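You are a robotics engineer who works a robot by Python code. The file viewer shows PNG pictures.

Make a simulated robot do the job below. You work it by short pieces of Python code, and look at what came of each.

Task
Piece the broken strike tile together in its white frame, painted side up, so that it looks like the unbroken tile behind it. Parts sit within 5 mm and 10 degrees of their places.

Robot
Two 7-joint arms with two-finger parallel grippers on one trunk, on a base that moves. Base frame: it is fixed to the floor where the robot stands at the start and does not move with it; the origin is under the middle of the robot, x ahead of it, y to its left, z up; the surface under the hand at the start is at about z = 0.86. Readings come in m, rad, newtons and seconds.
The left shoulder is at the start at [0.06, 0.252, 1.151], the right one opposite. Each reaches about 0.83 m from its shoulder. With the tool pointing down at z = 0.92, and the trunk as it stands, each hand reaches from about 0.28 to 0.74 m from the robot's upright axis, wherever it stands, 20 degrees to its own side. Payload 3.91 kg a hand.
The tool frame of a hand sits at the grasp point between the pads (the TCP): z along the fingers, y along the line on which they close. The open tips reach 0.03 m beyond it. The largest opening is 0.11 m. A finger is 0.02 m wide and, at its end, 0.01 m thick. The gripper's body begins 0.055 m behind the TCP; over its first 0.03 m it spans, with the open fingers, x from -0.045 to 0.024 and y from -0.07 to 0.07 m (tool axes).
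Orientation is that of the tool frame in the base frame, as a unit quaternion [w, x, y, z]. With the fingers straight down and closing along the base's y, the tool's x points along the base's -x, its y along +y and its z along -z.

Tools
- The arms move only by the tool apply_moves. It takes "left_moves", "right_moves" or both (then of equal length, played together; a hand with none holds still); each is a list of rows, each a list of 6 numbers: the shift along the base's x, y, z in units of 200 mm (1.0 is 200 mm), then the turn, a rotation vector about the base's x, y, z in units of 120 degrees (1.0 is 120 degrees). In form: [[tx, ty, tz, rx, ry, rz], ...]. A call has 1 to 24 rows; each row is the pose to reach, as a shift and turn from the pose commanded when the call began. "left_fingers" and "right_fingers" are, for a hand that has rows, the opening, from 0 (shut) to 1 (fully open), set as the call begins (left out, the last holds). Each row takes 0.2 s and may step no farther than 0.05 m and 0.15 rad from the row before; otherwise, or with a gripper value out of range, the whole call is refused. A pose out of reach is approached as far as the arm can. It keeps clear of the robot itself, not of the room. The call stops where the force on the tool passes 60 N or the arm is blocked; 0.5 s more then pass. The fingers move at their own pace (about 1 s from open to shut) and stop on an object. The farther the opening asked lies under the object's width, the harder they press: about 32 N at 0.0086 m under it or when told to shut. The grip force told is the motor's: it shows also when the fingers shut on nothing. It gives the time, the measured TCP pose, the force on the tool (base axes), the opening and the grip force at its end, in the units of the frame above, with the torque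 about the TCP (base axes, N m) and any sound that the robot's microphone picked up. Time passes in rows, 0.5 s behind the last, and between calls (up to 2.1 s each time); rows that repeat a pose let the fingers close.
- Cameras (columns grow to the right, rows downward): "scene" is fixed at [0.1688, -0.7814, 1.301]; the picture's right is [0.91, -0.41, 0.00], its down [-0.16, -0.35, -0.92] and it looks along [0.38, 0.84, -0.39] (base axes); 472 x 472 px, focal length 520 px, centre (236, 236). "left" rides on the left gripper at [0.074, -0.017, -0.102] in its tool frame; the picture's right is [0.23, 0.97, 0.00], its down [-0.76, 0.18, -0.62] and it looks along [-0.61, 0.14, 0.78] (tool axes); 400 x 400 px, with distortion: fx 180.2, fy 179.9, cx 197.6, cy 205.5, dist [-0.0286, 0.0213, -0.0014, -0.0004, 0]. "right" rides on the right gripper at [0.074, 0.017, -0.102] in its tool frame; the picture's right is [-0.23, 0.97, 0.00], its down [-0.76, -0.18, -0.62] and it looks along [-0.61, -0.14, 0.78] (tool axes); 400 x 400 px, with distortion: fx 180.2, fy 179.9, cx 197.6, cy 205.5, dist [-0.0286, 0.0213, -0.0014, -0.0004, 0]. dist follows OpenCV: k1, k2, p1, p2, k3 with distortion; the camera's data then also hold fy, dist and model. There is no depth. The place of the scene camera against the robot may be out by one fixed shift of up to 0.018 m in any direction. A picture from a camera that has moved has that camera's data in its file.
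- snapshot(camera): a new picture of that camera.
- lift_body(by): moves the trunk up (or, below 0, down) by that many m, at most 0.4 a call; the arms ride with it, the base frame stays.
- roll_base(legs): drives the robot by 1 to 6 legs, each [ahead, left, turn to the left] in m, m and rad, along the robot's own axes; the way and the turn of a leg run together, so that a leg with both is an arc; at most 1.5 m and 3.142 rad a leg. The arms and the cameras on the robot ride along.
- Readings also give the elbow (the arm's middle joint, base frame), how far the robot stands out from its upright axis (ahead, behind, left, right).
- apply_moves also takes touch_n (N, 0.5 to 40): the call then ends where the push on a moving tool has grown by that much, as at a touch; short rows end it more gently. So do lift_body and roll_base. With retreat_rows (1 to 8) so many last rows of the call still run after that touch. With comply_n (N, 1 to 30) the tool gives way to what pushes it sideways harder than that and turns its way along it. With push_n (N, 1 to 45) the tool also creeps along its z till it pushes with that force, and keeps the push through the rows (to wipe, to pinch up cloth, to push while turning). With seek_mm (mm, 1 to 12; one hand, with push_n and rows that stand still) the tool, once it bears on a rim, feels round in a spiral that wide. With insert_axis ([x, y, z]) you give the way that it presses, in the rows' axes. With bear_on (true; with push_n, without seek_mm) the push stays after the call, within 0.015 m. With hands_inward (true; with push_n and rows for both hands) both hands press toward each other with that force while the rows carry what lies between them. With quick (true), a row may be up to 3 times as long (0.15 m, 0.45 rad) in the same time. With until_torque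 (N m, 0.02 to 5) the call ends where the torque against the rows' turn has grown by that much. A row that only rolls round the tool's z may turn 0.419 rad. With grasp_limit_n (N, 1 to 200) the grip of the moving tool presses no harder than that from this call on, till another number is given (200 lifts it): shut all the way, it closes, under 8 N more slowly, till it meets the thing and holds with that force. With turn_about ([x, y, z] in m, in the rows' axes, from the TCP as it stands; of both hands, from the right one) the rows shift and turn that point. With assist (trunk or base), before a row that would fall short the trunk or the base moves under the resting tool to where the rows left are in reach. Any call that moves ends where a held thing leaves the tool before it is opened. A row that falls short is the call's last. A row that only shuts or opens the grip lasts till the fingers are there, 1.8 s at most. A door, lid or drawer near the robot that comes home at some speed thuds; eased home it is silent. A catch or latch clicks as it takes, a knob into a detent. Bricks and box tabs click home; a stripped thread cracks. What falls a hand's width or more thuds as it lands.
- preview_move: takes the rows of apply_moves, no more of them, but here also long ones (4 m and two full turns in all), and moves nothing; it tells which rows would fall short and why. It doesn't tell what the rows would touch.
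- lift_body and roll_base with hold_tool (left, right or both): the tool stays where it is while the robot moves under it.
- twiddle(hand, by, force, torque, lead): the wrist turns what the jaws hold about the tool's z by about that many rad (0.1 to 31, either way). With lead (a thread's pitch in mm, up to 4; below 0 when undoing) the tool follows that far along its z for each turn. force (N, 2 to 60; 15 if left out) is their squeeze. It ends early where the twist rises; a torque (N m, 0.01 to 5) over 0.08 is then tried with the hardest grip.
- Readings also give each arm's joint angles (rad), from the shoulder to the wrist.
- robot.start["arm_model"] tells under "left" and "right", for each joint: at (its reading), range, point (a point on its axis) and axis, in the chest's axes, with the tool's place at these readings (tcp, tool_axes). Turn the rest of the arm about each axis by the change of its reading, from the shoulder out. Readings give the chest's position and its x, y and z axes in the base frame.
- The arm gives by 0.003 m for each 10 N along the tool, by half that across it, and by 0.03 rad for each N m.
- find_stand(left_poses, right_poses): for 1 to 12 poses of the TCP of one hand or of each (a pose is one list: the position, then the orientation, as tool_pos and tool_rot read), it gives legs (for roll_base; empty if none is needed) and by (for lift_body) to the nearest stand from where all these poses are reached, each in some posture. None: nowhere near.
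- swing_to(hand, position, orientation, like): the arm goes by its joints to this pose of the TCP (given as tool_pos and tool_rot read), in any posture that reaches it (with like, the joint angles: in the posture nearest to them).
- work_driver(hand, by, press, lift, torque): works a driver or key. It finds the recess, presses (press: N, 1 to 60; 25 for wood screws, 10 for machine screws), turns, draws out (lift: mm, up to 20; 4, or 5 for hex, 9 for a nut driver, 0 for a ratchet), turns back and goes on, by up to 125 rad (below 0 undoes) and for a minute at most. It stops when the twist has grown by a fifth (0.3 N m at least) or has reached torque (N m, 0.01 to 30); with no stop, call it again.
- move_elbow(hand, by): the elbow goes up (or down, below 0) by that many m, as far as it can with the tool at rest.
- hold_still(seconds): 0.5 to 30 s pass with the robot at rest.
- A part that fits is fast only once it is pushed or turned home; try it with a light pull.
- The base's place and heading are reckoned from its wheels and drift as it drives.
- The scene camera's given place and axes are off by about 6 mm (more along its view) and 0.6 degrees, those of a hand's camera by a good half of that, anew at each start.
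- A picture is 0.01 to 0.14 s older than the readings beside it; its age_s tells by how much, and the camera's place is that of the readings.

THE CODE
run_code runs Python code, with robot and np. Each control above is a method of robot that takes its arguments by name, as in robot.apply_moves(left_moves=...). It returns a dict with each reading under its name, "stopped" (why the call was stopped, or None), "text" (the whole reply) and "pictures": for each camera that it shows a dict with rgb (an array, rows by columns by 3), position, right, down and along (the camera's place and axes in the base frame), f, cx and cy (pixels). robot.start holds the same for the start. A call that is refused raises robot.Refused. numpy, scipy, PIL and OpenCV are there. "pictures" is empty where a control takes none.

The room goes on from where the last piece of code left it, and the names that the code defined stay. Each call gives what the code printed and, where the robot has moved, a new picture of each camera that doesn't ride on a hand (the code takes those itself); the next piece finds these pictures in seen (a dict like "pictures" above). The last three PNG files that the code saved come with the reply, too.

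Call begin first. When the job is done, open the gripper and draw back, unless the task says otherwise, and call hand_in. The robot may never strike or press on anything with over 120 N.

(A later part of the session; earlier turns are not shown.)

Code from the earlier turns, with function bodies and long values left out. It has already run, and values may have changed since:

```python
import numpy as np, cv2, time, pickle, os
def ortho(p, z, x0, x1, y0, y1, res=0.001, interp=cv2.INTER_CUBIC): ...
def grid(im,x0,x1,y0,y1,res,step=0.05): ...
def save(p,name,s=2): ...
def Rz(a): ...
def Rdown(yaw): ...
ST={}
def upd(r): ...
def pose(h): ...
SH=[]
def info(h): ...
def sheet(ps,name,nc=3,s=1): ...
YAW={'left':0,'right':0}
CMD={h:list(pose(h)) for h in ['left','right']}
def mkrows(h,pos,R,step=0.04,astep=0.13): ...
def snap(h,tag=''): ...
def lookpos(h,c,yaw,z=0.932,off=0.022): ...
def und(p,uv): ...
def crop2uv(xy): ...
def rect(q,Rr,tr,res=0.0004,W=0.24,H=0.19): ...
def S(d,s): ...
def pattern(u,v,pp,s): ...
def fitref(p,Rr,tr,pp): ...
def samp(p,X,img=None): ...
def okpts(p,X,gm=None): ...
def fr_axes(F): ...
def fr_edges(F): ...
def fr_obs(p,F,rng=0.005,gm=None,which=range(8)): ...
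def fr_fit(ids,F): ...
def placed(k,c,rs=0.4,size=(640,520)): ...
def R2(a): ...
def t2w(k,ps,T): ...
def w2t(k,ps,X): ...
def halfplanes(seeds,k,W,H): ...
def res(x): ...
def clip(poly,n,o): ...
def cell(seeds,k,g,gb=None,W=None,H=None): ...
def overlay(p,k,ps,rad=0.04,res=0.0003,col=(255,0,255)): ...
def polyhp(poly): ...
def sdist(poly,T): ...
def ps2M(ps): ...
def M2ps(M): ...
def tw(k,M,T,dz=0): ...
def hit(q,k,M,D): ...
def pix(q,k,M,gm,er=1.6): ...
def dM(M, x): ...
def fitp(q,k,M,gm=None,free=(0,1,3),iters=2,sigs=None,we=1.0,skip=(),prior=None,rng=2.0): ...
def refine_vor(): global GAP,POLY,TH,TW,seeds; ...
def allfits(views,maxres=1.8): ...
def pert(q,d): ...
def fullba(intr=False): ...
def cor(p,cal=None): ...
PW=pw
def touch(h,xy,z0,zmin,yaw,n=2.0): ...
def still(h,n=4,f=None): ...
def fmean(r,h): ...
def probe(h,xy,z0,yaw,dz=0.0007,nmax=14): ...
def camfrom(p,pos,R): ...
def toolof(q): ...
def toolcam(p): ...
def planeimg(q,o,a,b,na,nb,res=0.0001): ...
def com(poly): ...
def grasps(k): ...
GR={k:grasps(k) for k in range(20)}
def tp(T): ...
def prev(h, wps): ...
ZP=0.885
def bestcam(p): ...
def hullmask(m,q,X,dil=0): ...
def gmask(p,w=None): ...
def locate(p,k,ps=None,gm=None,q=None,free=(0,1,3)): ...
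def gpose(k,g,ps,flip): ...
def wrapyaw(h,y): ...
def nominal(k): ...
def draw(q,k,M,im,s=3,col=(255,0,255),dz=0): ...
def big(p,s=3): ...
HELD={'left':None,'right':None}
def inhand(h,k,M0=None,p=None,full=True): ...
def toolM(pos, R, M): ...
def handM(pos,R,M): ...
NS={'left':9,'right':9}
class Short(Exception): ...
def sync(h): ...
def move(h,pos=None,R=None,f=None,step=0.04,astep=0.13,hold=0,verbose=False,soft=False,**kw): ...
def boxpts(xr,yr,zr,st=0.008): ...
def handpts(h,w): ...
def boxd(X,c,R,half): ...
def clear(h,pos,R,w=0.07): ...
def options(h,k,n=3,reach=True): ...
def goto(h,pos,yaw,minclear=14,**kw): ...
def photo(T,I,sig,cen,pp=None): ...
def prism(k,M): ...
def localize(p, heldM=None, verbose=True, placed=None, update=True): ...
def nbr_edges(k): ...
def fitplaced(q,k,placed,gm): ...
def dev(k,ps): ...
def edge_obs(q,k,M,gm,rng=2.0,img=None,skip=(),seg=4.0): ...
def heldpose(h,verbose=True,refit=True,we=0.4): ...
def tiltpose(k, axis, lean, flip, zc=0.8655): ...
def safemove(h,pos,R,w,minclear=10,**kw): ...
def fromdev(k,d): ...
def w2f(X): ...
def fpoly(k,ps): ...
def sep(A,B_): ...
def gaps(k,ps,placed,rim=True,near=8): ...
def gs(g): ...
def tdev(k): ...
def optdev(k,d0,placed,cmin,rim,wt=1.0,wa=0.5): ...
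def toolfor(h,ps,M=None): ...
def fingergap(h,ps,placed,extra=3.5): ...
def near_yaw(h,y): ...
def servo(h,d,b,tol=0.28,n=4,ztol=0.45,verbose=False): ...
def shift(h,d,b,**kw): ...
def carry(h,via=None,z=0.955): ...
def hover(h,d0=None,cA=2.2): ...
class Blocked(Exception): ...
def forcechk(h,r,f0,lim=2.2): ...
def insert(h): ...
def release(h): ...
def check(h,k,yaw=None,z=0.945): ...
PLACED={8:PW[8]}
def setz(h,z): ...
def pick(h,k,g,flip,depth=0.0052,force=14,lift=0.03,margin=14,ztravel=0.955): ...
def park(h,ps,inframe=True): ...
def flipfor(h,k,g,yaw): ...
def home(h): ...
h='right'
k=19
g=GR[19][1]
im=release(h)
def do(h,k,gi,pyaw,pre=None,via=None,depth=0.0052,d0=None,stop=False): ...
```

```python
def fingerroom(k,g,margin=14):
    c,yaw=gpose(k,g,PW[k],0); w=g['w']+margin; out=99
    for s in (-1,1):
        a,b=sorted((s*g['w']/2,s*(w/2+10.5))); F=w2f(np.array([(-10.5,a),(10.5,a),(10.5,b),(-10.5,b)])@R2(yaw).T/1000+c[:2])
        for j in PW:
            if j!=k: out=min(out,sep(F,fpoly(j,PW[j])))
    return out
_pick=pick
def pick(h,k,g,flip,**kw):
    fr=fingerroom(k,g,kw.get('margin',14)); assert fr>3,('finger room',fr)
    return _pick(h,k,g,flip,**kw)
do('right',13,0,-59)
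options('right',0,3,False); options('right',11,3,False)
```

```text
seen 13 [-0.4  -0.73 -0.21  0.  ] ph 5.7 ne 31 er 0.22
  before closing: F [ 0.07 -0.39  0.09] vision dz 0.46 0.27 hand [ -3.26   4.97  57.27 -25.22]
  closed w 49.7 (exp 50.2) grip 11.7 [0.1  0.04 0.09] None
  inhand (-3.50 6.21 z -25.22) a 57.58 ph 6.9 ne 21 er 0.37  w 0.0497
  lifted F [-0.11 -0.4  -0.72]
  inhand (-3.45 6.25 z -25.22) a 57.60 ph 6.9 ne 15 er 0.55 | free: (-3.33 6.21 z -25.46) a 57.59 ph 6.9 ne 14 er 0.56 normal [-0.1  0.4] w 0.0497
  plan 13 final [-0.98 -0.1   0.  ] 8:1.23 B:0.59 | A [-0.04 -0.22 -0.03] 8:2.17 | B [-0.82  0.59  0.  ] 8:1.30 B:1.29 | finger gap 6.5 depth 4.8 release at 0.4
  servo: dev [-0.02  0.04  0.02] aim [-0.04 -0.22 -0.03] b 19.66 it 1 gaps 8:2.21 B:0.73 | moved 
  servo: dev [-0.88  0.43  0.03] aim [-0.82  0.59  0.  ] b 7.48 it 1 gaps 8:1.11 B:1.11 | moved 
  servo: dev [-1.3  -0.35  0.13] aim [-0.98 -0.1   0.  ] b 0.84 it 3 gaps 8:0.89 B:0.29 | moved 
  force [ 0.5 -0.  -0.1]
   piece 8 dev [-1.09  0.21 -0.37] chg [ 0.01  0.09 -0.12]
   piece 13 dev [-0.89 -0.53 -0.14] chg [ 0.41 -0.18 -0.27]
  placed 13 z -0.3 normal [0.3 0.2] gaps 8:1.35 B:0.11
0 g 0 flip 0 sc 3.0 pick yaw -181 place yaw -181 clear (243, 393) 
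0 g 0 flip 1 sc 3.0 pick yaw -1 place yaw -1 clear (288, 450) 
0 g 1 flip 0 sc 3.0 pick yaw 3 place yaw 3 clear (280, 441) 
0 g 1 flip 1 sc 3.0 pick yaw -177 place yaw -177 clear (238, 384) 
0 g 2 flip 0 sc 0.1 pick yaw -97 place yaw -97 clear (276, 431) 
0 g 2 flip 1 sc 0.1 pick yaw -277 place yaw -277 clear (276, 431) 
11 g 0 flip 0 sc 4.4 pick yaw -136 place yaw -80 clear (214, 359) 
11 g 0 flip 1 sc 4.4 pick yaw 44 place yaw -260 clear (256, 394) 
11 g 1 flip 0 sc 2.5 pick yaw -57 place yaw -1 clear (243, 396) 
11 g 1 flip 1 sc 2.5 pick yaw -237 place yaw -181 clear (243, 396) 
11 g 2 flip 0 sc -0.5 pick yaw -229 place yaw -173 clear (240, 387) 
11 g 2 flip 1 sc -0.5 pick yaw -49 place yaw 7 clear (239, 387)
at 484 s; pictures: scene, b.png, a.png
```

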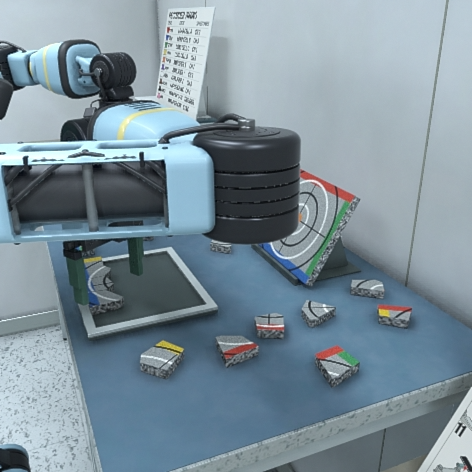

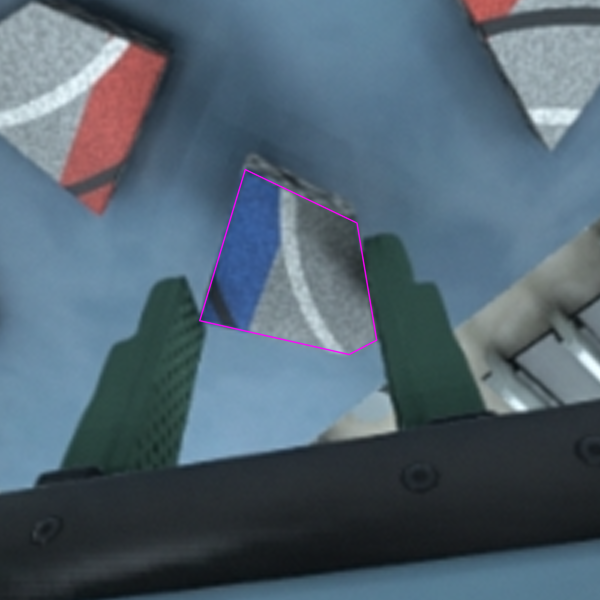

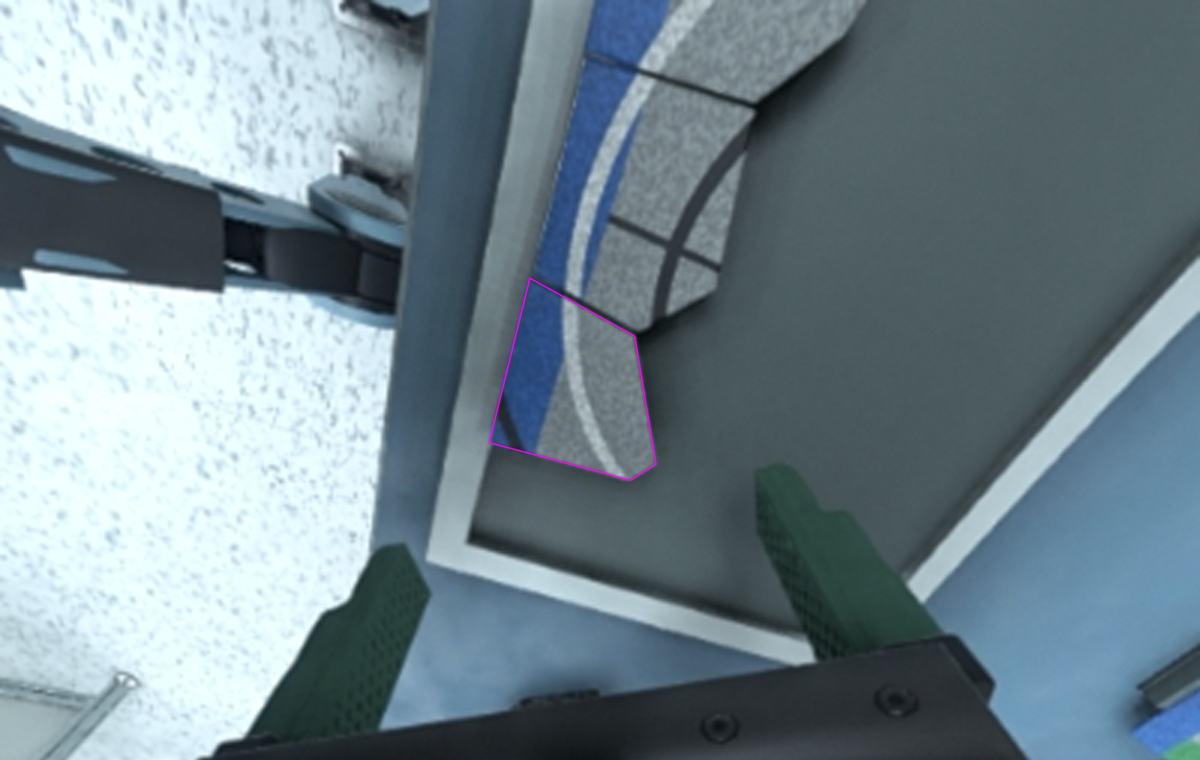

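```python
goto('left',[0.45,0.42,1.04],130)
h='right'; goto(h,[0.33,0.0,0.97],3)
print(prev(h,[([0.293,0.2,0.955],Rdown(3)),([0.293,0.2,0.90],Rdown(3))])['text'])
print(prev(h,[([0.287,-0.088,0.955],Rdown(3)),([0.287,-0.088,0.91],Rdown(3))])['text'])
```

```text
right hand would fall short: row 1, 2 (row 1: the arm would meet the robot's body; short by 0.034 m and 0.0 rad; no clear posture reaches the last pose from here; it does with the base 0.071 m ahead and 0.071 to the left; it does with the tool turned by [0.175, 0.192, 0.0] rad about the base axes; with assist the robot looks for a place from which the rows are in reach)
every row is in reach
at 489 s; pictures: scene
```

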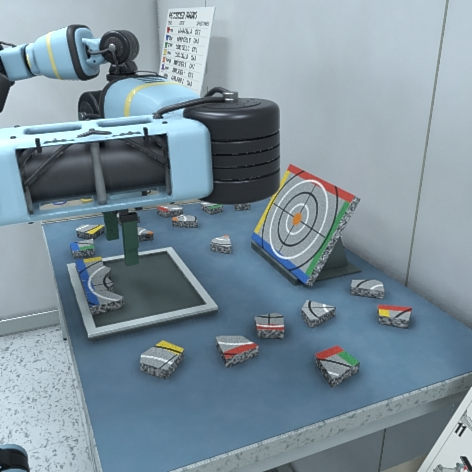

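```python
home('right'); goto('left',[0.42,0.27,0.98],20)
r=upd(robot.lift_body(by=0.07)); print(r['stopped'],ST['chest position'],ST['chest axes'],ST['trunk travel left (down, up)'])
for h in ('left','right'):
    sync(h); s=1 if h=='left' else -1
    for i in range(5): goto(h,[0.41+0.004*i,s*0.30,1.0+0.004*(i%2)],YAW[h],hold=1)
h='left'
for w in ([0.293,0.2],[0.287,-0.088],[0.32,0.282],[0.375,0.09]):
    print(prev(h,[(w+[0.955],Rdown(3)),(w+[0.90],Rdown(3))])['text'])
info(h)
```

```text
None [0.0093, 0.0004, 1.2358] [[0.9683, 0.0, -0.2497], [0.0, 1.0, 0.0001], [0.2497, -0.0001, 0.9683]] [-0.484, 0.03]
every row is in reach
every row is in reach
every row is in reach
every row is in reach
left [0.4258 0.2991 0.9994] yaw 20.04 tilt 0.00 w 0.0566 F [-0.8, -0.3, -0.2] q [1.452, 1.033, -1.237, 1.977, -1.738, 1.653, -1.885] elb [0.2109, 0.521, 1.1679] chest [0.0087, -0.0011, 1.2362] t 503.5
at 504 s; pictures: scene
```

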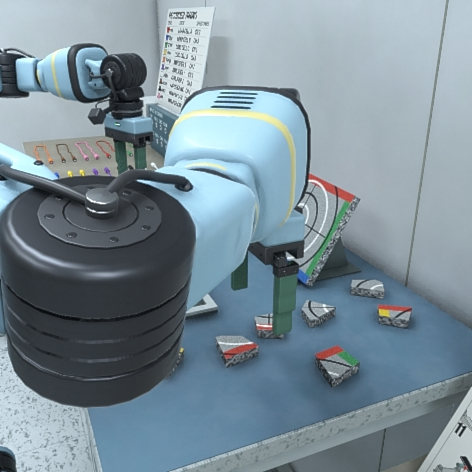

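```python
h='left'; do(h,0,1,3,stop=True)
```

```text
seen 0 [-1.2  -0.71  0.11  0.  ] ph 4.9 ne 32 er 0.10
  before closing: F [ 0.33  0.21 -0.14] vision dz 0.30 0.80 hand [  0.64   1.08  -4.07 -25.81]
  closed w 44.3 (exp 44.9) grip 12.5 [0.18 0.21 0.  ] None
  inhand (0.53 1.30 z -25.81) a -3.83 ph 4.3 ne 17 er 0.09  w 0.0443
  lifted F [-0.29  0.08 -0.62]
  inhand (0.57 1.28 z -25.81) a -3.74 ph 4.5 ne 13 er 0.08 | free: (0.00 1.14 z -24.73) a -4.01 ph 4.5 ne 14 er 0.10 normal [0.8 1.2] w 0.0443
  plan 0 final [-1.14 -0.1   0.01] 13:0.84 R:1.93 B:0.60 | A [ 0.11 -0.   -0.14] 13:2.16 | B [-0.75  0.59 -0.  ] 13:1.29 R:1.54 B:1.29 | finger gap -12.3 depth 4.2 release at 5.2
  servo: dev [ 0.31 -0.17 -0.33] aim [ 0.11 -0.   -0.14] b 19.62 it 2 gaps 13:2.29 R:0.37 B:0.40 | moved
at 518 s; pictures: scene, b.png, a.png
```

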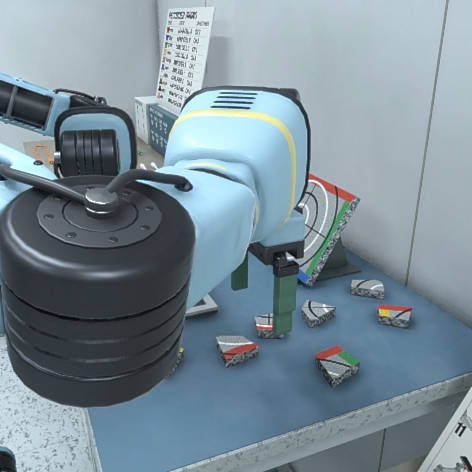

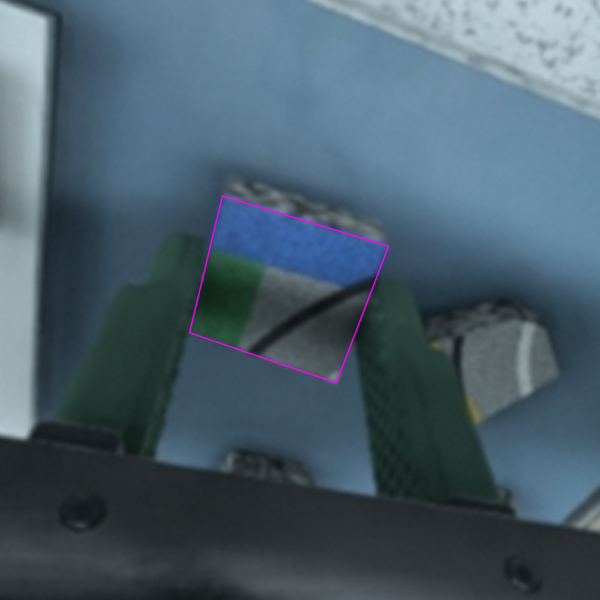

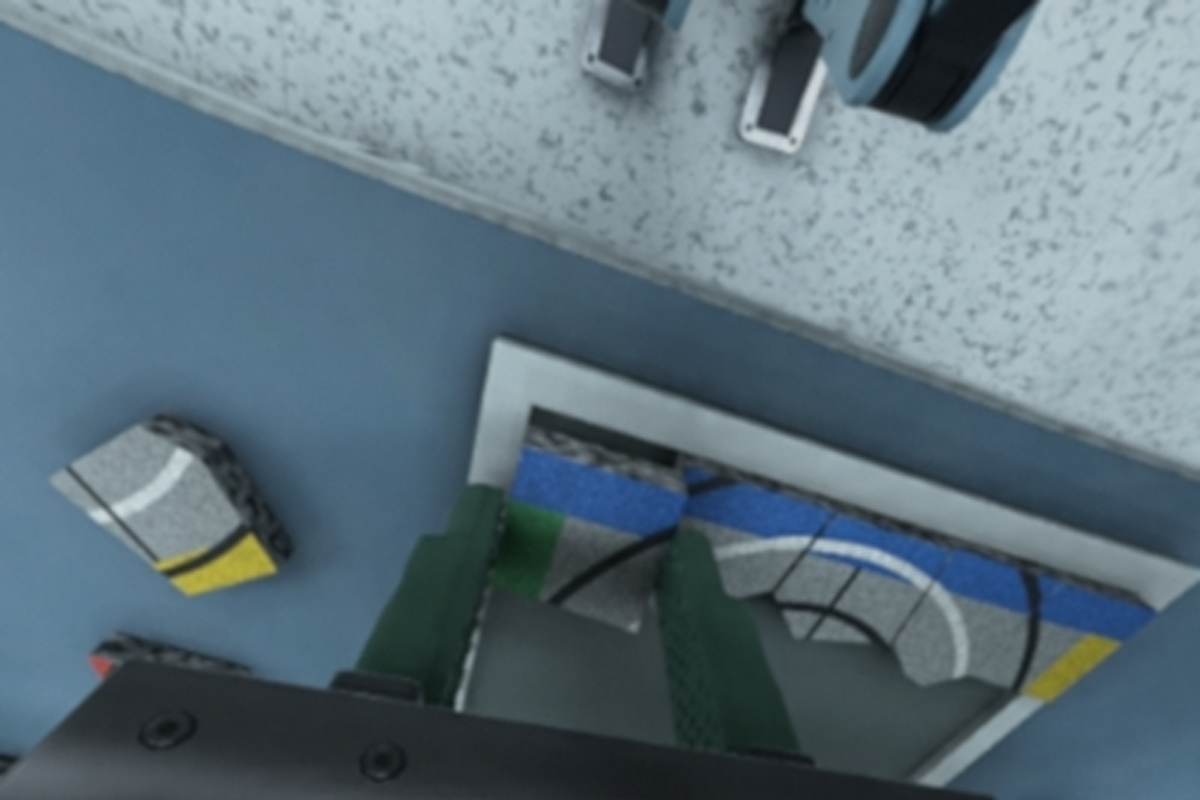

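```python
HELD[h]['bF']=5.6
insert(h); im=release(h); save(im,'a.png',1)
options('left',1,2,False)
```

```text
servo: dev [-0.59  0.49  0.14] aim [-0.75  0.59 -0.  ] b 7.85 it 1 gaps 13:1.38 R:1.33 B:1.14 | moved 
  servo: dev [-1.4  -0.35 -0.31] aim [-1.14 -0.1   0.01] b 5.75 it 3 gaps 13:0.58 R:2.09 B:0.22 | moved 
  force [-0.1  0.3  0.1]
   piece 13 dev [-0.9  -0.64 -0.03] chg [-0.01 -0.11  0.11]
   piece 0 dev [-1.55 -0.02  0.42] chg [-0.15  0.33  0.74]
  placed 0 z 1.2 normal [0.5 0.8] gaps 13:0.32 R:2.18 B:0.53
1 g 0 flip 0 sc 5.0 pick yaw 230 place yaw -1 clear (292, 400) 
1 g 0 flip 1 sc 5.0 pick yaw 50 place yaw 179 clear (292, 400) 
1 g 1 flip 0 sc 3.1 pick yaw 47 place yaw 176 clear (291, 394) 
1 g 1 flip 1 sc 3.1 pick yaw 227 place yaw -4 clear (291, 390)
at 530 s; pictures: scene, a.png
```

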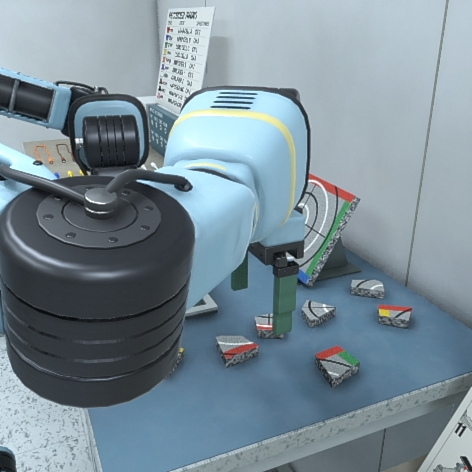

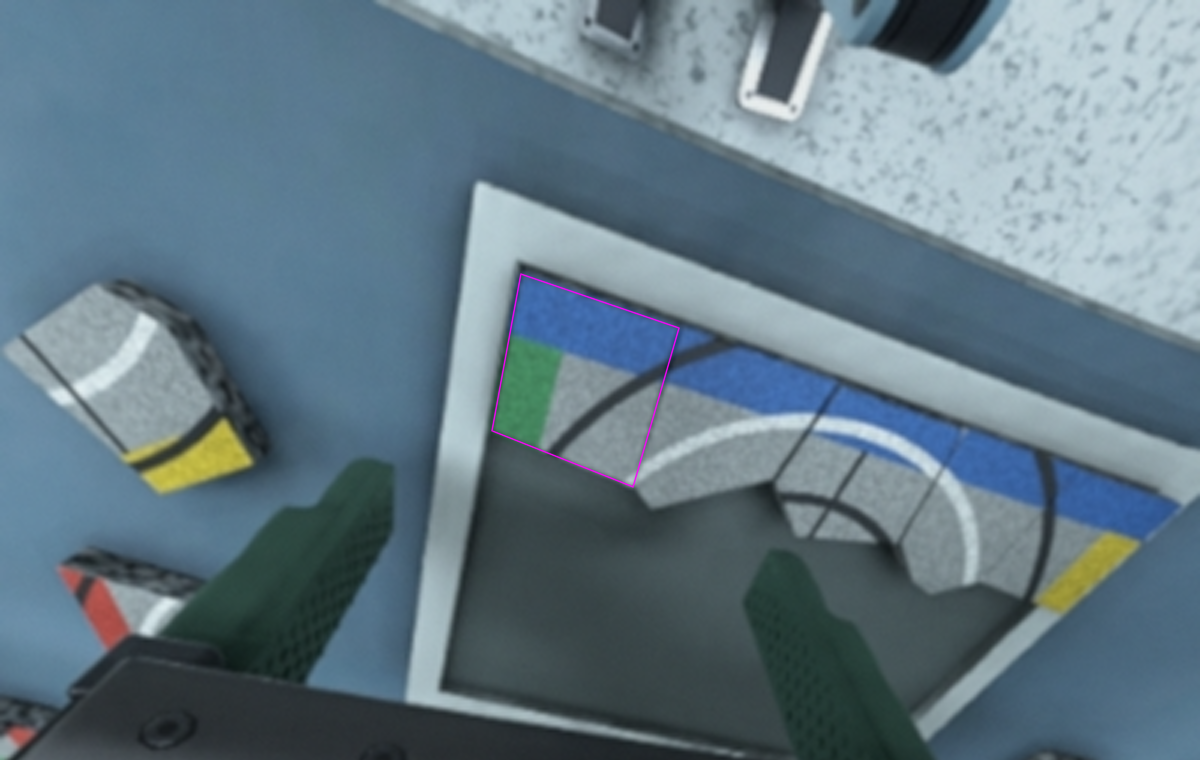

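```python
goto('left',[0.33,-0.03,0.97],10); home('left')
do('right',11,1,-1)
```

```text
seen 11 [0.87 0.12 0.07 0.  ] ph 7.8 ne 32 er 0.22
  before closing: F [-0.26 -0.02 -0.09] vision dz 0.26 0.09 hand [  6.76   0.58   0.13 -25.04]
  closed w 53.4 (exp 54.1) grip 12.2 [-0.08 -0.12 -0.1 ] None
  inhand (7.03 1.63 z -25.04) a -0.39 ph 7.9 ne 16 er 0.24  w 0.0534
  lifted F [ 0.17 -0.39 -0.5 ]
  inhand (7.06 1.63 z -25.04) a -0.49 ph 7.6 ne 14 er 0.69 | free: (7.18 1.63 z -25.15) a -0.33 ph 7.6 ne 14 er 0.52 normal [ 0.3 -0.2] w 0.0534
  plan 11 final [-0.2  -0.56  0.01] 10:0.72 19:0.71 L:0.59 | A [-0.67  0.92 -0.02] 10:2.17 19:2.17 | B [0.49 0.67 0.  ] 10:2.00 19:1.27 L:1.28 | finger gap -3.8 depth 5.0 release at 6.0
  servo: dev [-0.24  0.12 -0.02] aim [-0.67  0.92 -0.02] b 19.49 it 3 gaps 10:1.37 19:1.10 L:0.54 | moved 
  servo: dev [ 0.27  0.15 -0.06] aim [0.49 0.67 0.  ] b 6.64 it 3 gaps 10:1.35 19:0.75 L:1.05 | moved 
  servo: dev [-0.19 -0.76 -0.  ] aim [-0.2  -0.56  0.01] b 6.35 it 1 gaps 10:0.49 19:0.36 L:0.60 | moved 
  force [-0.1  0.3  0.1]
   piece 10 dev [-0.24 -0.21 -0.01] chg [-0.1  -0.04  0.01]
   piece 19 dev [-1.   -0.56 -0.02] chg [-0.16 -0.   -0.09]
   piece 11 dev [-0.36 -0.2  -0.21] chg [-0.17  0.56 -0.21]
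  placed 11 z 0.6 normal [0.3 0.1] gaps 10:1.07 19:0.97 L:0.36
at 560 s; pictures: scene, b.png, a.png
```

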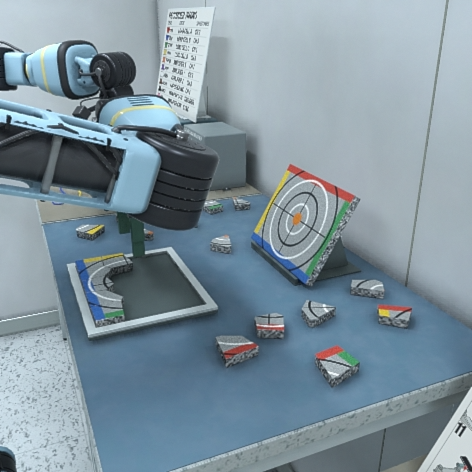

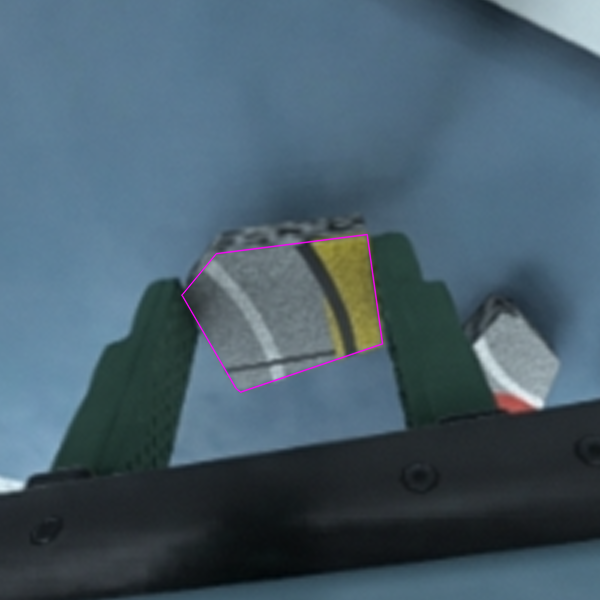

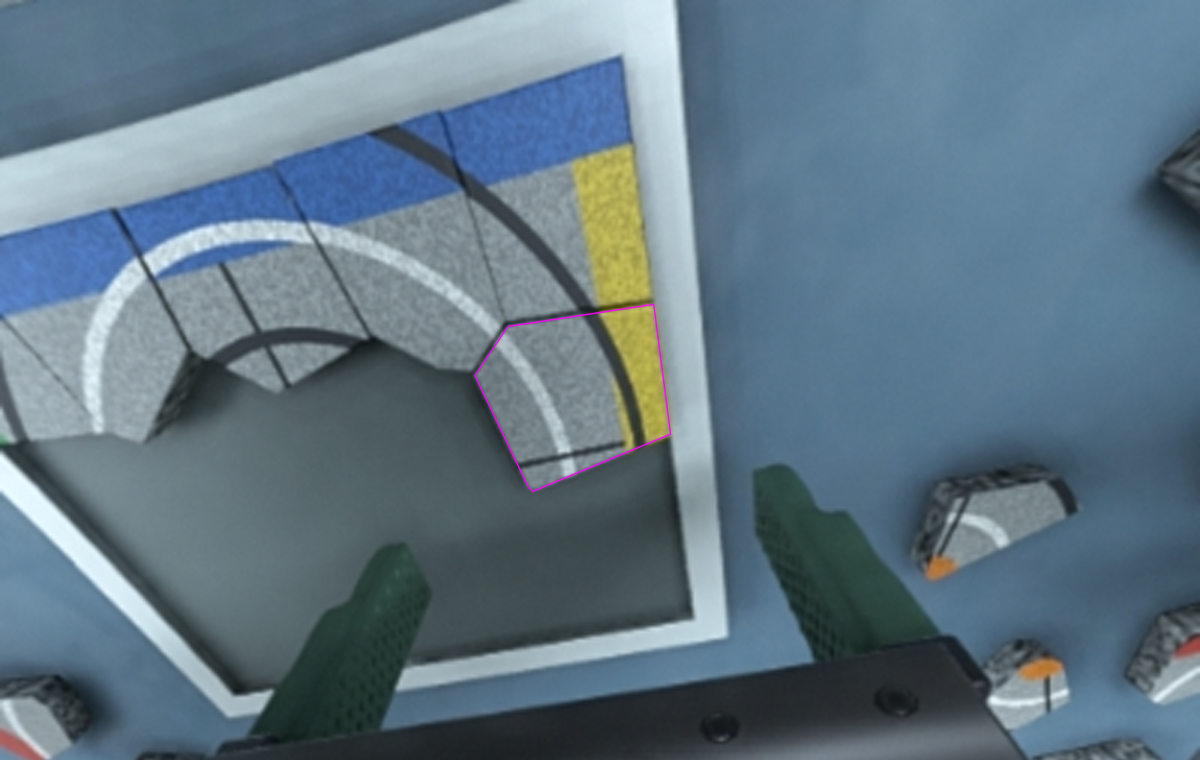

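```python
def servo(h,d,b,tol=0.28,n=4,ztol=0.5,verbose=False):
    n=n+3; k=HELD[h]['k']; tgt=fromdev(k,d); tgt[3]=ZP+b/1000; hist=[]
    for it in range(n):
        ps,q,pl,p,M=heldpose(h,verbose=verbose); e=dev(k,ps)-d; ez=(ps[3]-tgt[3])*1000
        HELD[h].update(ps=ps,q=q,pl=pl,p=p,Mlast=M); hist.append('(%.1f %.1f %.1f z%.1f)'%(*e,ez))
        t=tol*(1 if it<3 else 1.3)
        if (np.abs(e[:2]).max()<t and abs(e[2])<0.35 and abs(ez)<ztol*(1 if it<3 else 1.3)) or it==n-1: break
        a,ya=toolfor(h,ps,M); c,yc=toolfor(h,tgt,M); gain=1.0 if (it==0 and np.abs(e).max()>1) else 0.6
        dy=(yc-ya+180)%360-180
        r=move(h,CMD[h][0]+(c-a)*gain,Rz(dy*gain)@CMD[h][1],step=0.002,hold=3); YAW[h]+=dy*gain
        if 'f0' in HELD[h]: forcechk(h,r,HELD[h]['f0'],lim=5)
    print('  servo',' '.join(hist))
    print('     dev',dev(k,ps).round(2),'b %.2f'%((ps[3]-ZP)*1000),'gaps',gs(gaps(k,ps,{**PLACED,**pl})),'| moved',' '.join('%d:(%.1f %.1f %.1f)'%(j,*(dev(j,pl[j])-dev(j,PLACED[j]))) for j in pl if np.abs(dev(j,pl[j])-dev(j,PLACED[j])).max()>0.45))
    return ps
home('right')
do('left',1,0,-1,pre=(0.36,0.28))
options('left',2,3,False); options('left',9,3,False)
```

```text
seen 1 [ 0.52 -1.29  0.07  0.  ] ph 6.3 ne 33 er 0.34
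  before closing: F [-0.17 -0.07  0.16] vision dz 0.41 0.82 hand [ -1.61   2.71   0.21 -24.25]
  closed w 48.4 (exp 48.7) grip 11.2 [ 0.02 -0.04 -0.08] None
  inhand (-1.55 3.09 z -24.25) a 0.80 ph 6.6 ne 16 er 0.52  w 0.0484
  lifted F [-0.02 -0.27 -0.69]
  inhand (-1.57 3.08 z -24.25) a 0.90 ph 6.9 ne 14 er 0.63 | free: (-1.98 3.22 z -24.35) a 0.53 ph 7.1 ne 15 er 0.64 normal [-2.1  0.8] w 0.0484
  plan 1 final [-0.17 -0.66 -0.07] 11:0.59 L:0.59 | A [-0.45  0.8  -0.21] 11:2.15 | B [ 0.53  0.18 -0.07] 11:1.28 L:1.28 | finger gap 9.2 depth 5.8 release at 0.4
  servo (-0.6 -0.7 0.0 z-0.4) (-0.5 -0.9 -0.0 z-0.2) (-0.1 0.1 -0.0 z0.5)
     dev [-0.59  0.94 -0.26] b 20.00 gaps 11:2.19 L:0.08 | moved 
  servo (-1.5 1.0 -0.1 z0.1) (-0.1 0.2 -0.1 z-0.1)
     dev [ 0.39  0.37 -0.15] b 7.37 gaps 11:1.74 L:1.12 | moved 
  servo (1.3 1.0 0.3 z0.4) (-0.1 0.4 -0.3 z0.2) (-0.6 -0.2 -0.2 z-0.3) (-0.5 -0.2 0.2 z-0.3) (0.3 -0.7 0.3 z0.3) (0.1 0.4 -0.3 z-0.3) (0.2 0.4 -0.3 z-0.3)
     dev [ 0.03 -0.31 -0.36] b 0.50 gaps 11:0.87 L:0.66 | moved 11:(-0.1 -0.2 0.5)
  force [ 0.4  0.2 -0.2]
   piece 11 dev [-0.38 -0.43  0.34] chg [-0.02 -0.23  0.55]
   piece 1 dev [ 0.07 -0.6  -0.07] chg [ 0.03 -0.29  0.29]
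  placed 1 z -0.7 normal [ 1.4 -0.5] gaps 11:0.69 L:0.83
2 g 0 flip 0 sc 6.8 pick yaw 170 place yaw 183 clear (171, 255) 
2 g 0 flip 1 sc 6.8 pick yaw -10 place yaw 3 clear (191, 311) 
2 g 1 flip 0 sc 4.4 pick yaw 293 place yaw -54 clear (186, 306) 
2 g 1 flip 1 sc 4.4 pick yaw 113 place yaw 126 clear (160, 293) 
2 g 2 flip 0 sc 4.3 pick yaw 35 place yaw 48 clear (175, 299) 
2 g 2 flip 1 sc 4.3 pick yaw 215 place yaw 228 clear (175, 280) 
9 g 0 flip 0 sc 7.5 pick yaw 13 place yaw 3 clear (25, 175) 
9 g 0 flip 1 sc 7.5 pick yaw 193 place yaw 183 clear (25, 130) 
9 g 1 flip 0 sc 6.0 pick yaw 131 place yaw 121 clear (20, 132) 
9 g 1 flip 1 sc 6.0 pick yaw -49 place yaw -59 clear (32, 162) 
9 g 2 flip 0 sc 4.5 pick yaw 252 place yaw 242 clear (17, 177) 
9 g 2 flip 1 sc 4.5 pick yaw 72 place yaw 62 clear (17, 177)
at 607 s; pictures: scene, b.png, a.png
```

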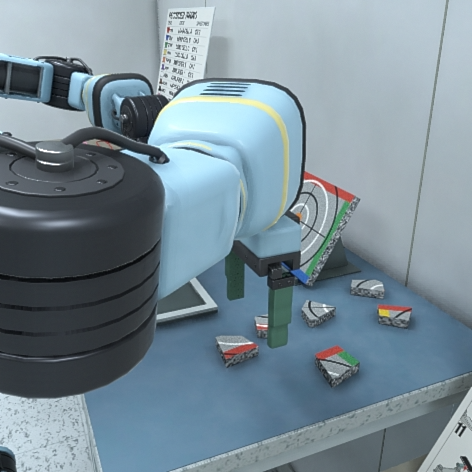

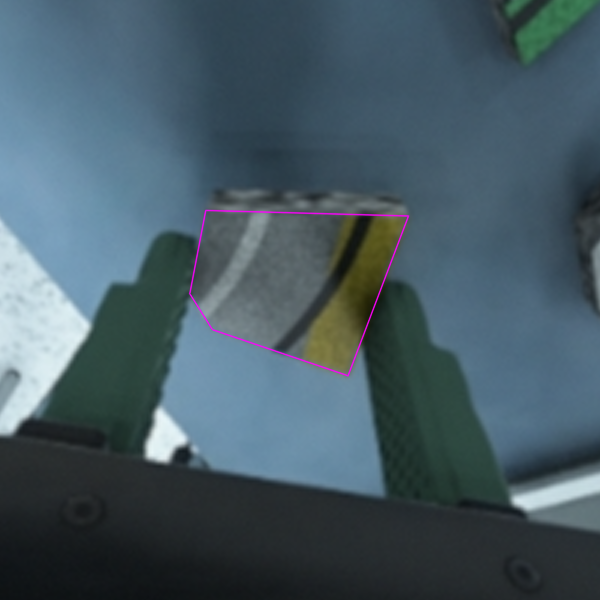

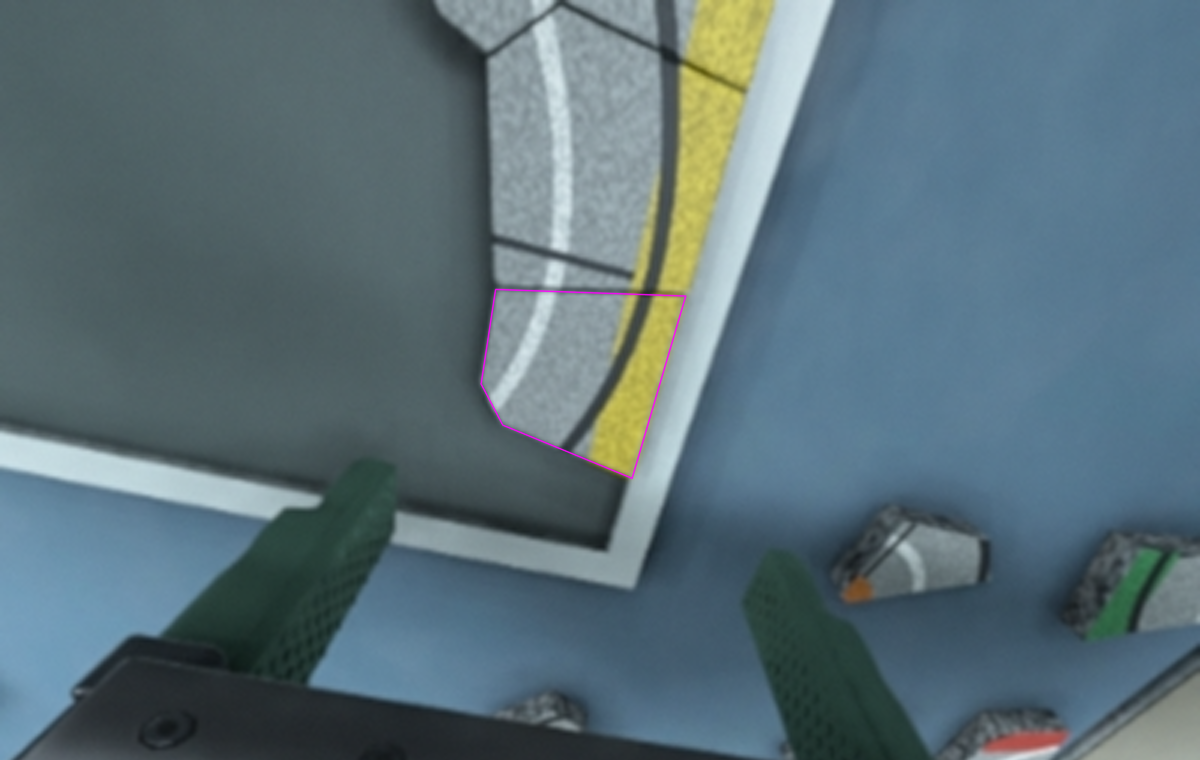

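```python
hover.__defaults__=(None,3.2)
def trunk(by):
    r=upd(robot.lift_body(by=by)); print('trunk',r['stopped'],ST['chest position'])
    for h in ('left','right'):
        sync(h); s=1 if h=='left' else -1
        for i in range(5): goto(h,[0.41+0.004*i,s*0.31,1.0+0.004*(i%2)],YAW[h],hold=1)
print(ST['chest position'])
goto('left',[0.41,0.31,1.09],10); goto('right',[0.41,-0.31,1.09],-10)
trunk(-0.075)
do('left',2,0,3)
options('left',7,3,False)
```

```text
[0.0081, -0.0004, 1.2361]
trunk None [0.0426, 0.0, 1.1561]
  seen 2 [0.48 0.51 0.37 0.  ] ph 8.6 ne 20 er 0.16
  before closing: F [-0.25  0.17  0.23] vision dz 0.69 0.23 hand [  1.66  -6.8   -4.68 -24.49]
  closed w 46.9 (exp 48.2) grip 12.1 [-0.15 -0.08 -0.06] None
  inhand (1.34 -5.59 z -24.49) a -3.85 ph 7.5 ne 16 er 0.15  w 0.0469
  lifted F [-0.23 -0.21 -0.1 ]
  inhand (1.23 -5.70 z -24.49) a -3.66 ph 7.5 ne 16 er 0.23 | free: (1.71 -5.66 z -25.29) a -4.01 ph 7.5 ne 17 er 0.20 normal [-1.2  0.4] w 0.0469
  plan 2 final [-0.77 -0.21 -0.23] 19:1.54 8:0.59 | A [-1.11  2.26 -0.37] 19:3.19 8:3.12 | B [-0.9   0.46 -0.3 ] 19:1.96 8:1.29 | finger gap -8.7 depth 5.5 release at 6.5
  servo (-0.0 -1.2 -0.4 z-0.1) (0.1 -0.3 0.2 z-0.5)
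     dev [-1.01  1.97 -0.21] b 19.04 gaps 19:3.08 8:2.77 | moved 
  servo (-0.8 2.1 -0.1 z-0.1) (0.2 0.5 -0.1 z-0.2) (0.1 0.6 -0.1 z-0.1) (-0.3 -0.3 -0.1 z0.8) (-0.3 -0.3 -0.1 z0.7) (0.2 0.5 -0.0 z-0.5) (0.1 0.6 -0.0 z-0.4)
     dev [-0.78  1.02 -0.34] b 7.07 gaps 19:2.52 8:1.83 | moved 
  servo (0.4 -0.1 -0.1 z0.3) (0.4 -0.0 -0.1 z0.3) (0.3 -0.0 -0.1 z0.3) (-0.3 0.4 0.5 z0.3) (-0.4 -0.4 -0.1 z-0.7) (-0.4 -0.3 -0.0 z-0.7) (-0.1 -0.3 -0.1 z0.3)
     dev [-0.85 -0.47 -0.29] b 6.76 gaps 19:1.22 8:0.65 | moved 
  force [ 0.1  0.9 -0.1]
   piece 19 dev [-1.08 -0.45  0.01] chg [-0.07  0.11  0.04]
   piece 8 dev [-1.06 -0.13 -0.12] chg [ 0.04 -0.35  0.25]
   piece 13 dev [-0.81 -0.53  0.05] chg [0.09 0.11 0.08]
   piece 2 dev [-0.94 -0.88 -0.38] chg [-0.08 -0.41 -0.09]
  placed 2 z -0.6 normal [-0.6  0.1] gaps 19:0.88 8:0.30
7 g 0 flip 0 sc 7.0 pick yaw 172 place yaw 7 clear (151, -13) 
7 g 0 flip 1 sc 7.0 pick yaw -8 place yaw 187 clear (151, 43) 
7 g 1 flip 0 sc 5.2 pick yaw 72 place yaw 267 clear (87, 31) 
7 g 1 flip 1 sc 5.2 pick yaw 252 place yaw 87 clear (144, 32) 
7 g 2 flip 0 sc 4.6 pick yaw 292 place yaw 126 clear (143, 39) 
7 g 2 flip 1 sc 4.6 pick yaw 112 place yaw -54 clear (101, 27)
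at 651 s; pictures: scene, b.png, a.png
```

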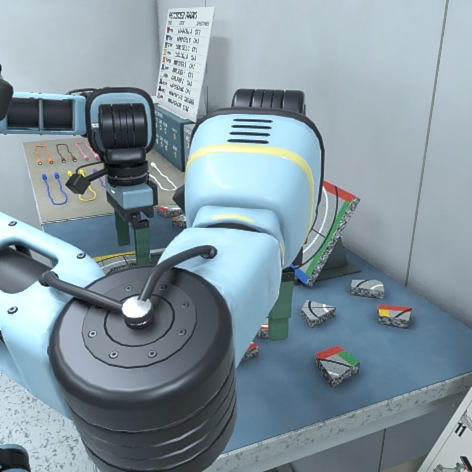

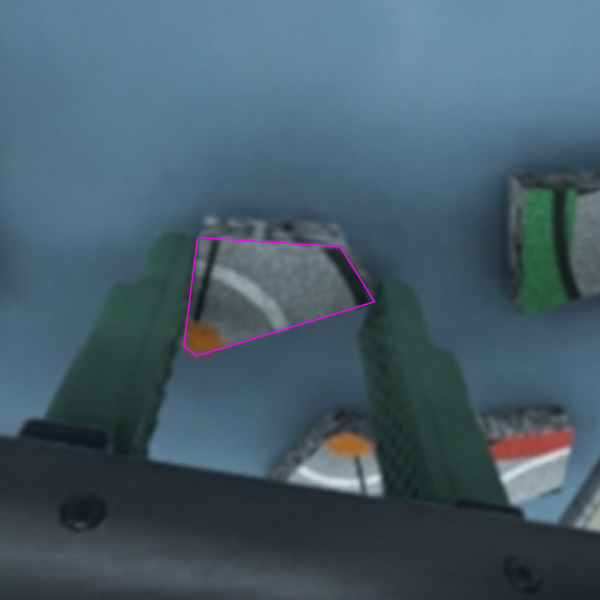

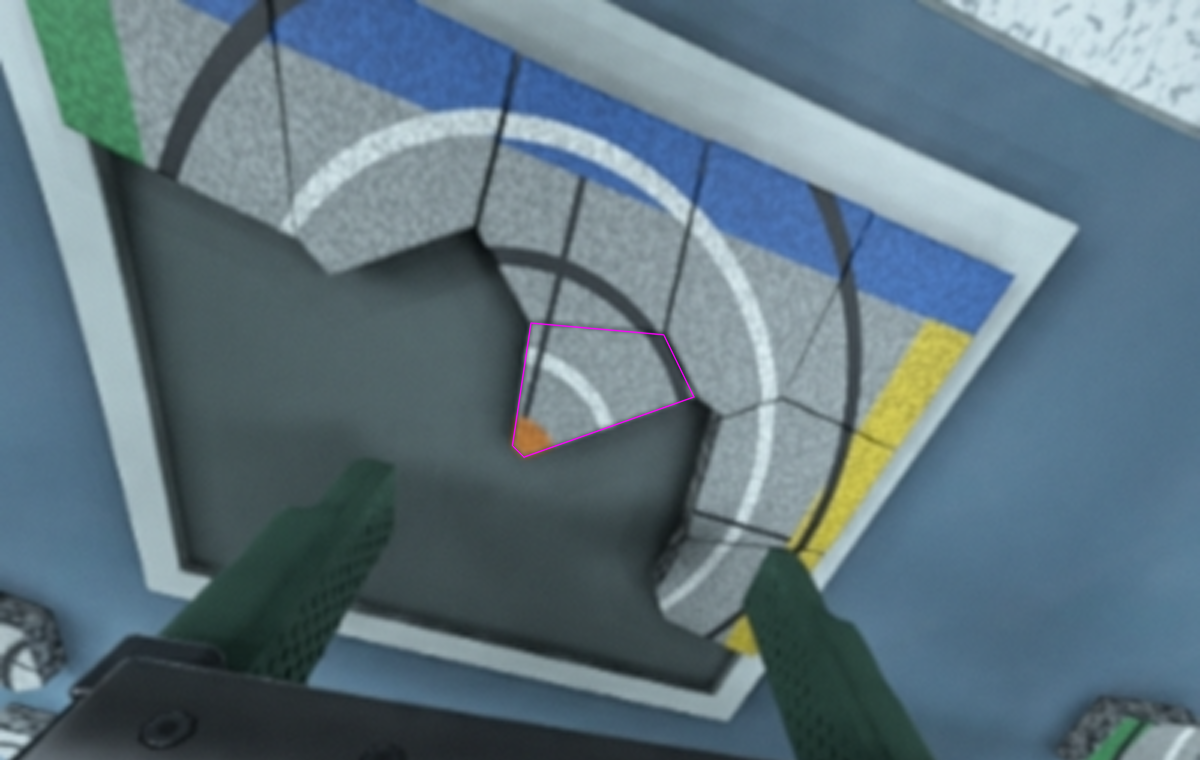

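```python
home('left')
print(ST['left_elbow'],ST['right_elbow'])
for h in ('left','right'):
    dz=1.16-ST[h+'_elbow'][2]
    if dz>0.02: r=upd(robot.move_elbow(hand=h,by=float(dz))); print(h,ST[h+'_elbow'],r['stopped'],(pose(h)[0]-CMD[h][0]).round(4)); NS[h]=3
h='left'; goto(h,[0.55,0.3,0.965],252)
c,y=gpose(7,GR[7][1],PW[7],1)
print(prev(h,[([c[0],c[1],0.955],Rdown(y)),([c[0],c[1],0.90],Rdown(y))])['text'],fingerroom(7,GR[7][1]))
```

```text
[0.2112, 0.5524, 1.1367] [0.2345, -0.5342, 1.0981]
left [0.2065, 0.553, 1.1555] None [-0.0012  0.0013 -0.0014]
right [0.2254, -0.5416, 1.1574] None [-0.0004 -0.0004  0.0002]
every row is in reach 13.795685145102595
at 664 s; pictures: scene
```

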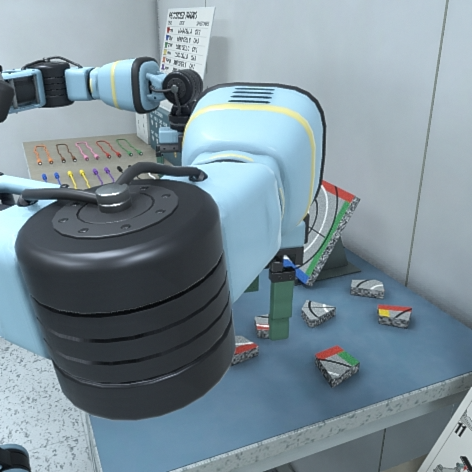

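```python
B=(0.45,0.9,0.25,0.75)
sheet([grid(ortho(cor(SH[i]),0.85,*B,0.001),*B,0.001) for i in (5,6,62,63)],'a.png',2)
```

```text
at 664 s; pictures: a.png
```

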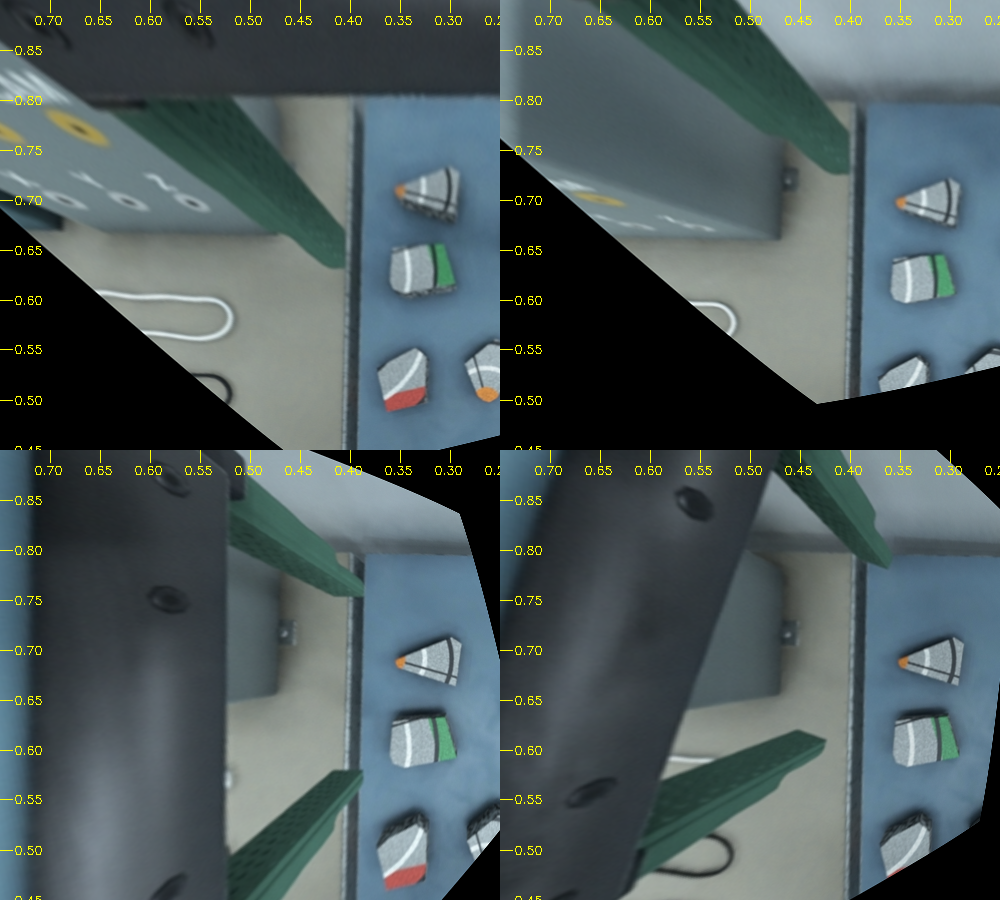

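```python
_clear=clear
def clear(h,pos,R,w=0.07):
    a,b=_clear(h,pos,R,w); X=handpts(h,w)@R.T+pos
    return a,min(b,round(boxd(X,np.array([0.73,0.61,0.95]),np.eye(3),np.array([0.08,0.15,0.15])).min()*1000))
do('left',7,1,87,via=(0.52,0.24))
```

```text
seen 7 [ 0.13 -0.97 -0.08  0.  ] ph 9.9 ne 31 er 0.13
  before closing: F [-0.24 -0.18  0.18] vision dz 0.71 0.61 hand [ -3.01  -4.04 -87.46 -24.63]
  closed w 38.3 (exp 39.3) grip 11.5 [-0.11  0.16 -0.09] None
  inhand (-3.12 -4.21 z -24.63) a -87.62 ph 8.2 ne 21 er 0.11  w 0.0383
  lifted F [-0.07  0.03 -0.52]
  inhand (-3.09 -4.25 z -24.63) a -87.68 ph 8.0 ne 21 er 0.14 | free: (-2.42 -4.19 z -25.89) a -87.57 ph 8.0 ne 21 er 0.15 normal [-1.2 -0.7] w 0.0383
  plan 7 final [-0.57 -0.63  0.  ] 19:1.10 11:0.82 1:3.47 2:0.92 | A [ 1.15  3.33 -0.1 ] 19:5.39 11:3.06 1:3.61 2:3.06 | B [-0.2   0.11 -0.01] 19:1.92 11:1.29 1:2.81 2:1.29 | finger gap -14.9 depth 5.4 release at 6.4
  servo (0.3 0.5 0.1 z-0.1) (0.3 0.3 0.1 z0.0)
     dev [1.44 3.61 0.01] b 19.50 gaps 19:5.74 11:3.43 1:3.86 2:3.08 | moved 
  servo (1.1 2.4 -0.4 z-0.1) (-0.1 -0.2 0.1 z-0.5)
     dev [-0.28 -0.12  0.13] b 7.00 gaps 19:1.65 11:0.92 1:3.08 2:1.16 | moved 
  servo (-0.2 0.9 0.1 z0.4) (-0.2 0.9 0.1 z0.4) (0.9 0.4 -0.5 z0.2) (-0.6 -0.0 0.1 z0.0) (0.4 -0.4 0.1 z-0.2) (-0.5 0.0 0.0 z-0.5) (-0.5 -0.0 0.1 z0.4)
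     dev [-1.07 -0.67  0.09] b 6.79 gaps 19:0.90 11:0.00 1:3.45 2:1.17 | moved 
  force [0.1 0.2 0.1]
   piece 19 dev [-0.92 -0.79  0.3 ] chg [ 0.16 -0.34  0.29]
   piece 8 dev [-1.3  -0.29 -0.17] chg [-0.24 -0.15 -0.05]
   piece 2 dev [-1.18 -1.1  -0.43] chg [-0.25 -0.22 -0.05]
   piece 7 dev [-1.08 -0.66 -0.16] chg [-0.01  0.01 -0.25]
  placed 7 z 0.1 normal [-0.3 -0.5] gaps 19:1.24 11:0.26 1:3.35 2:1.26
at 700 s; pictures: scene, b.png, a.png
```

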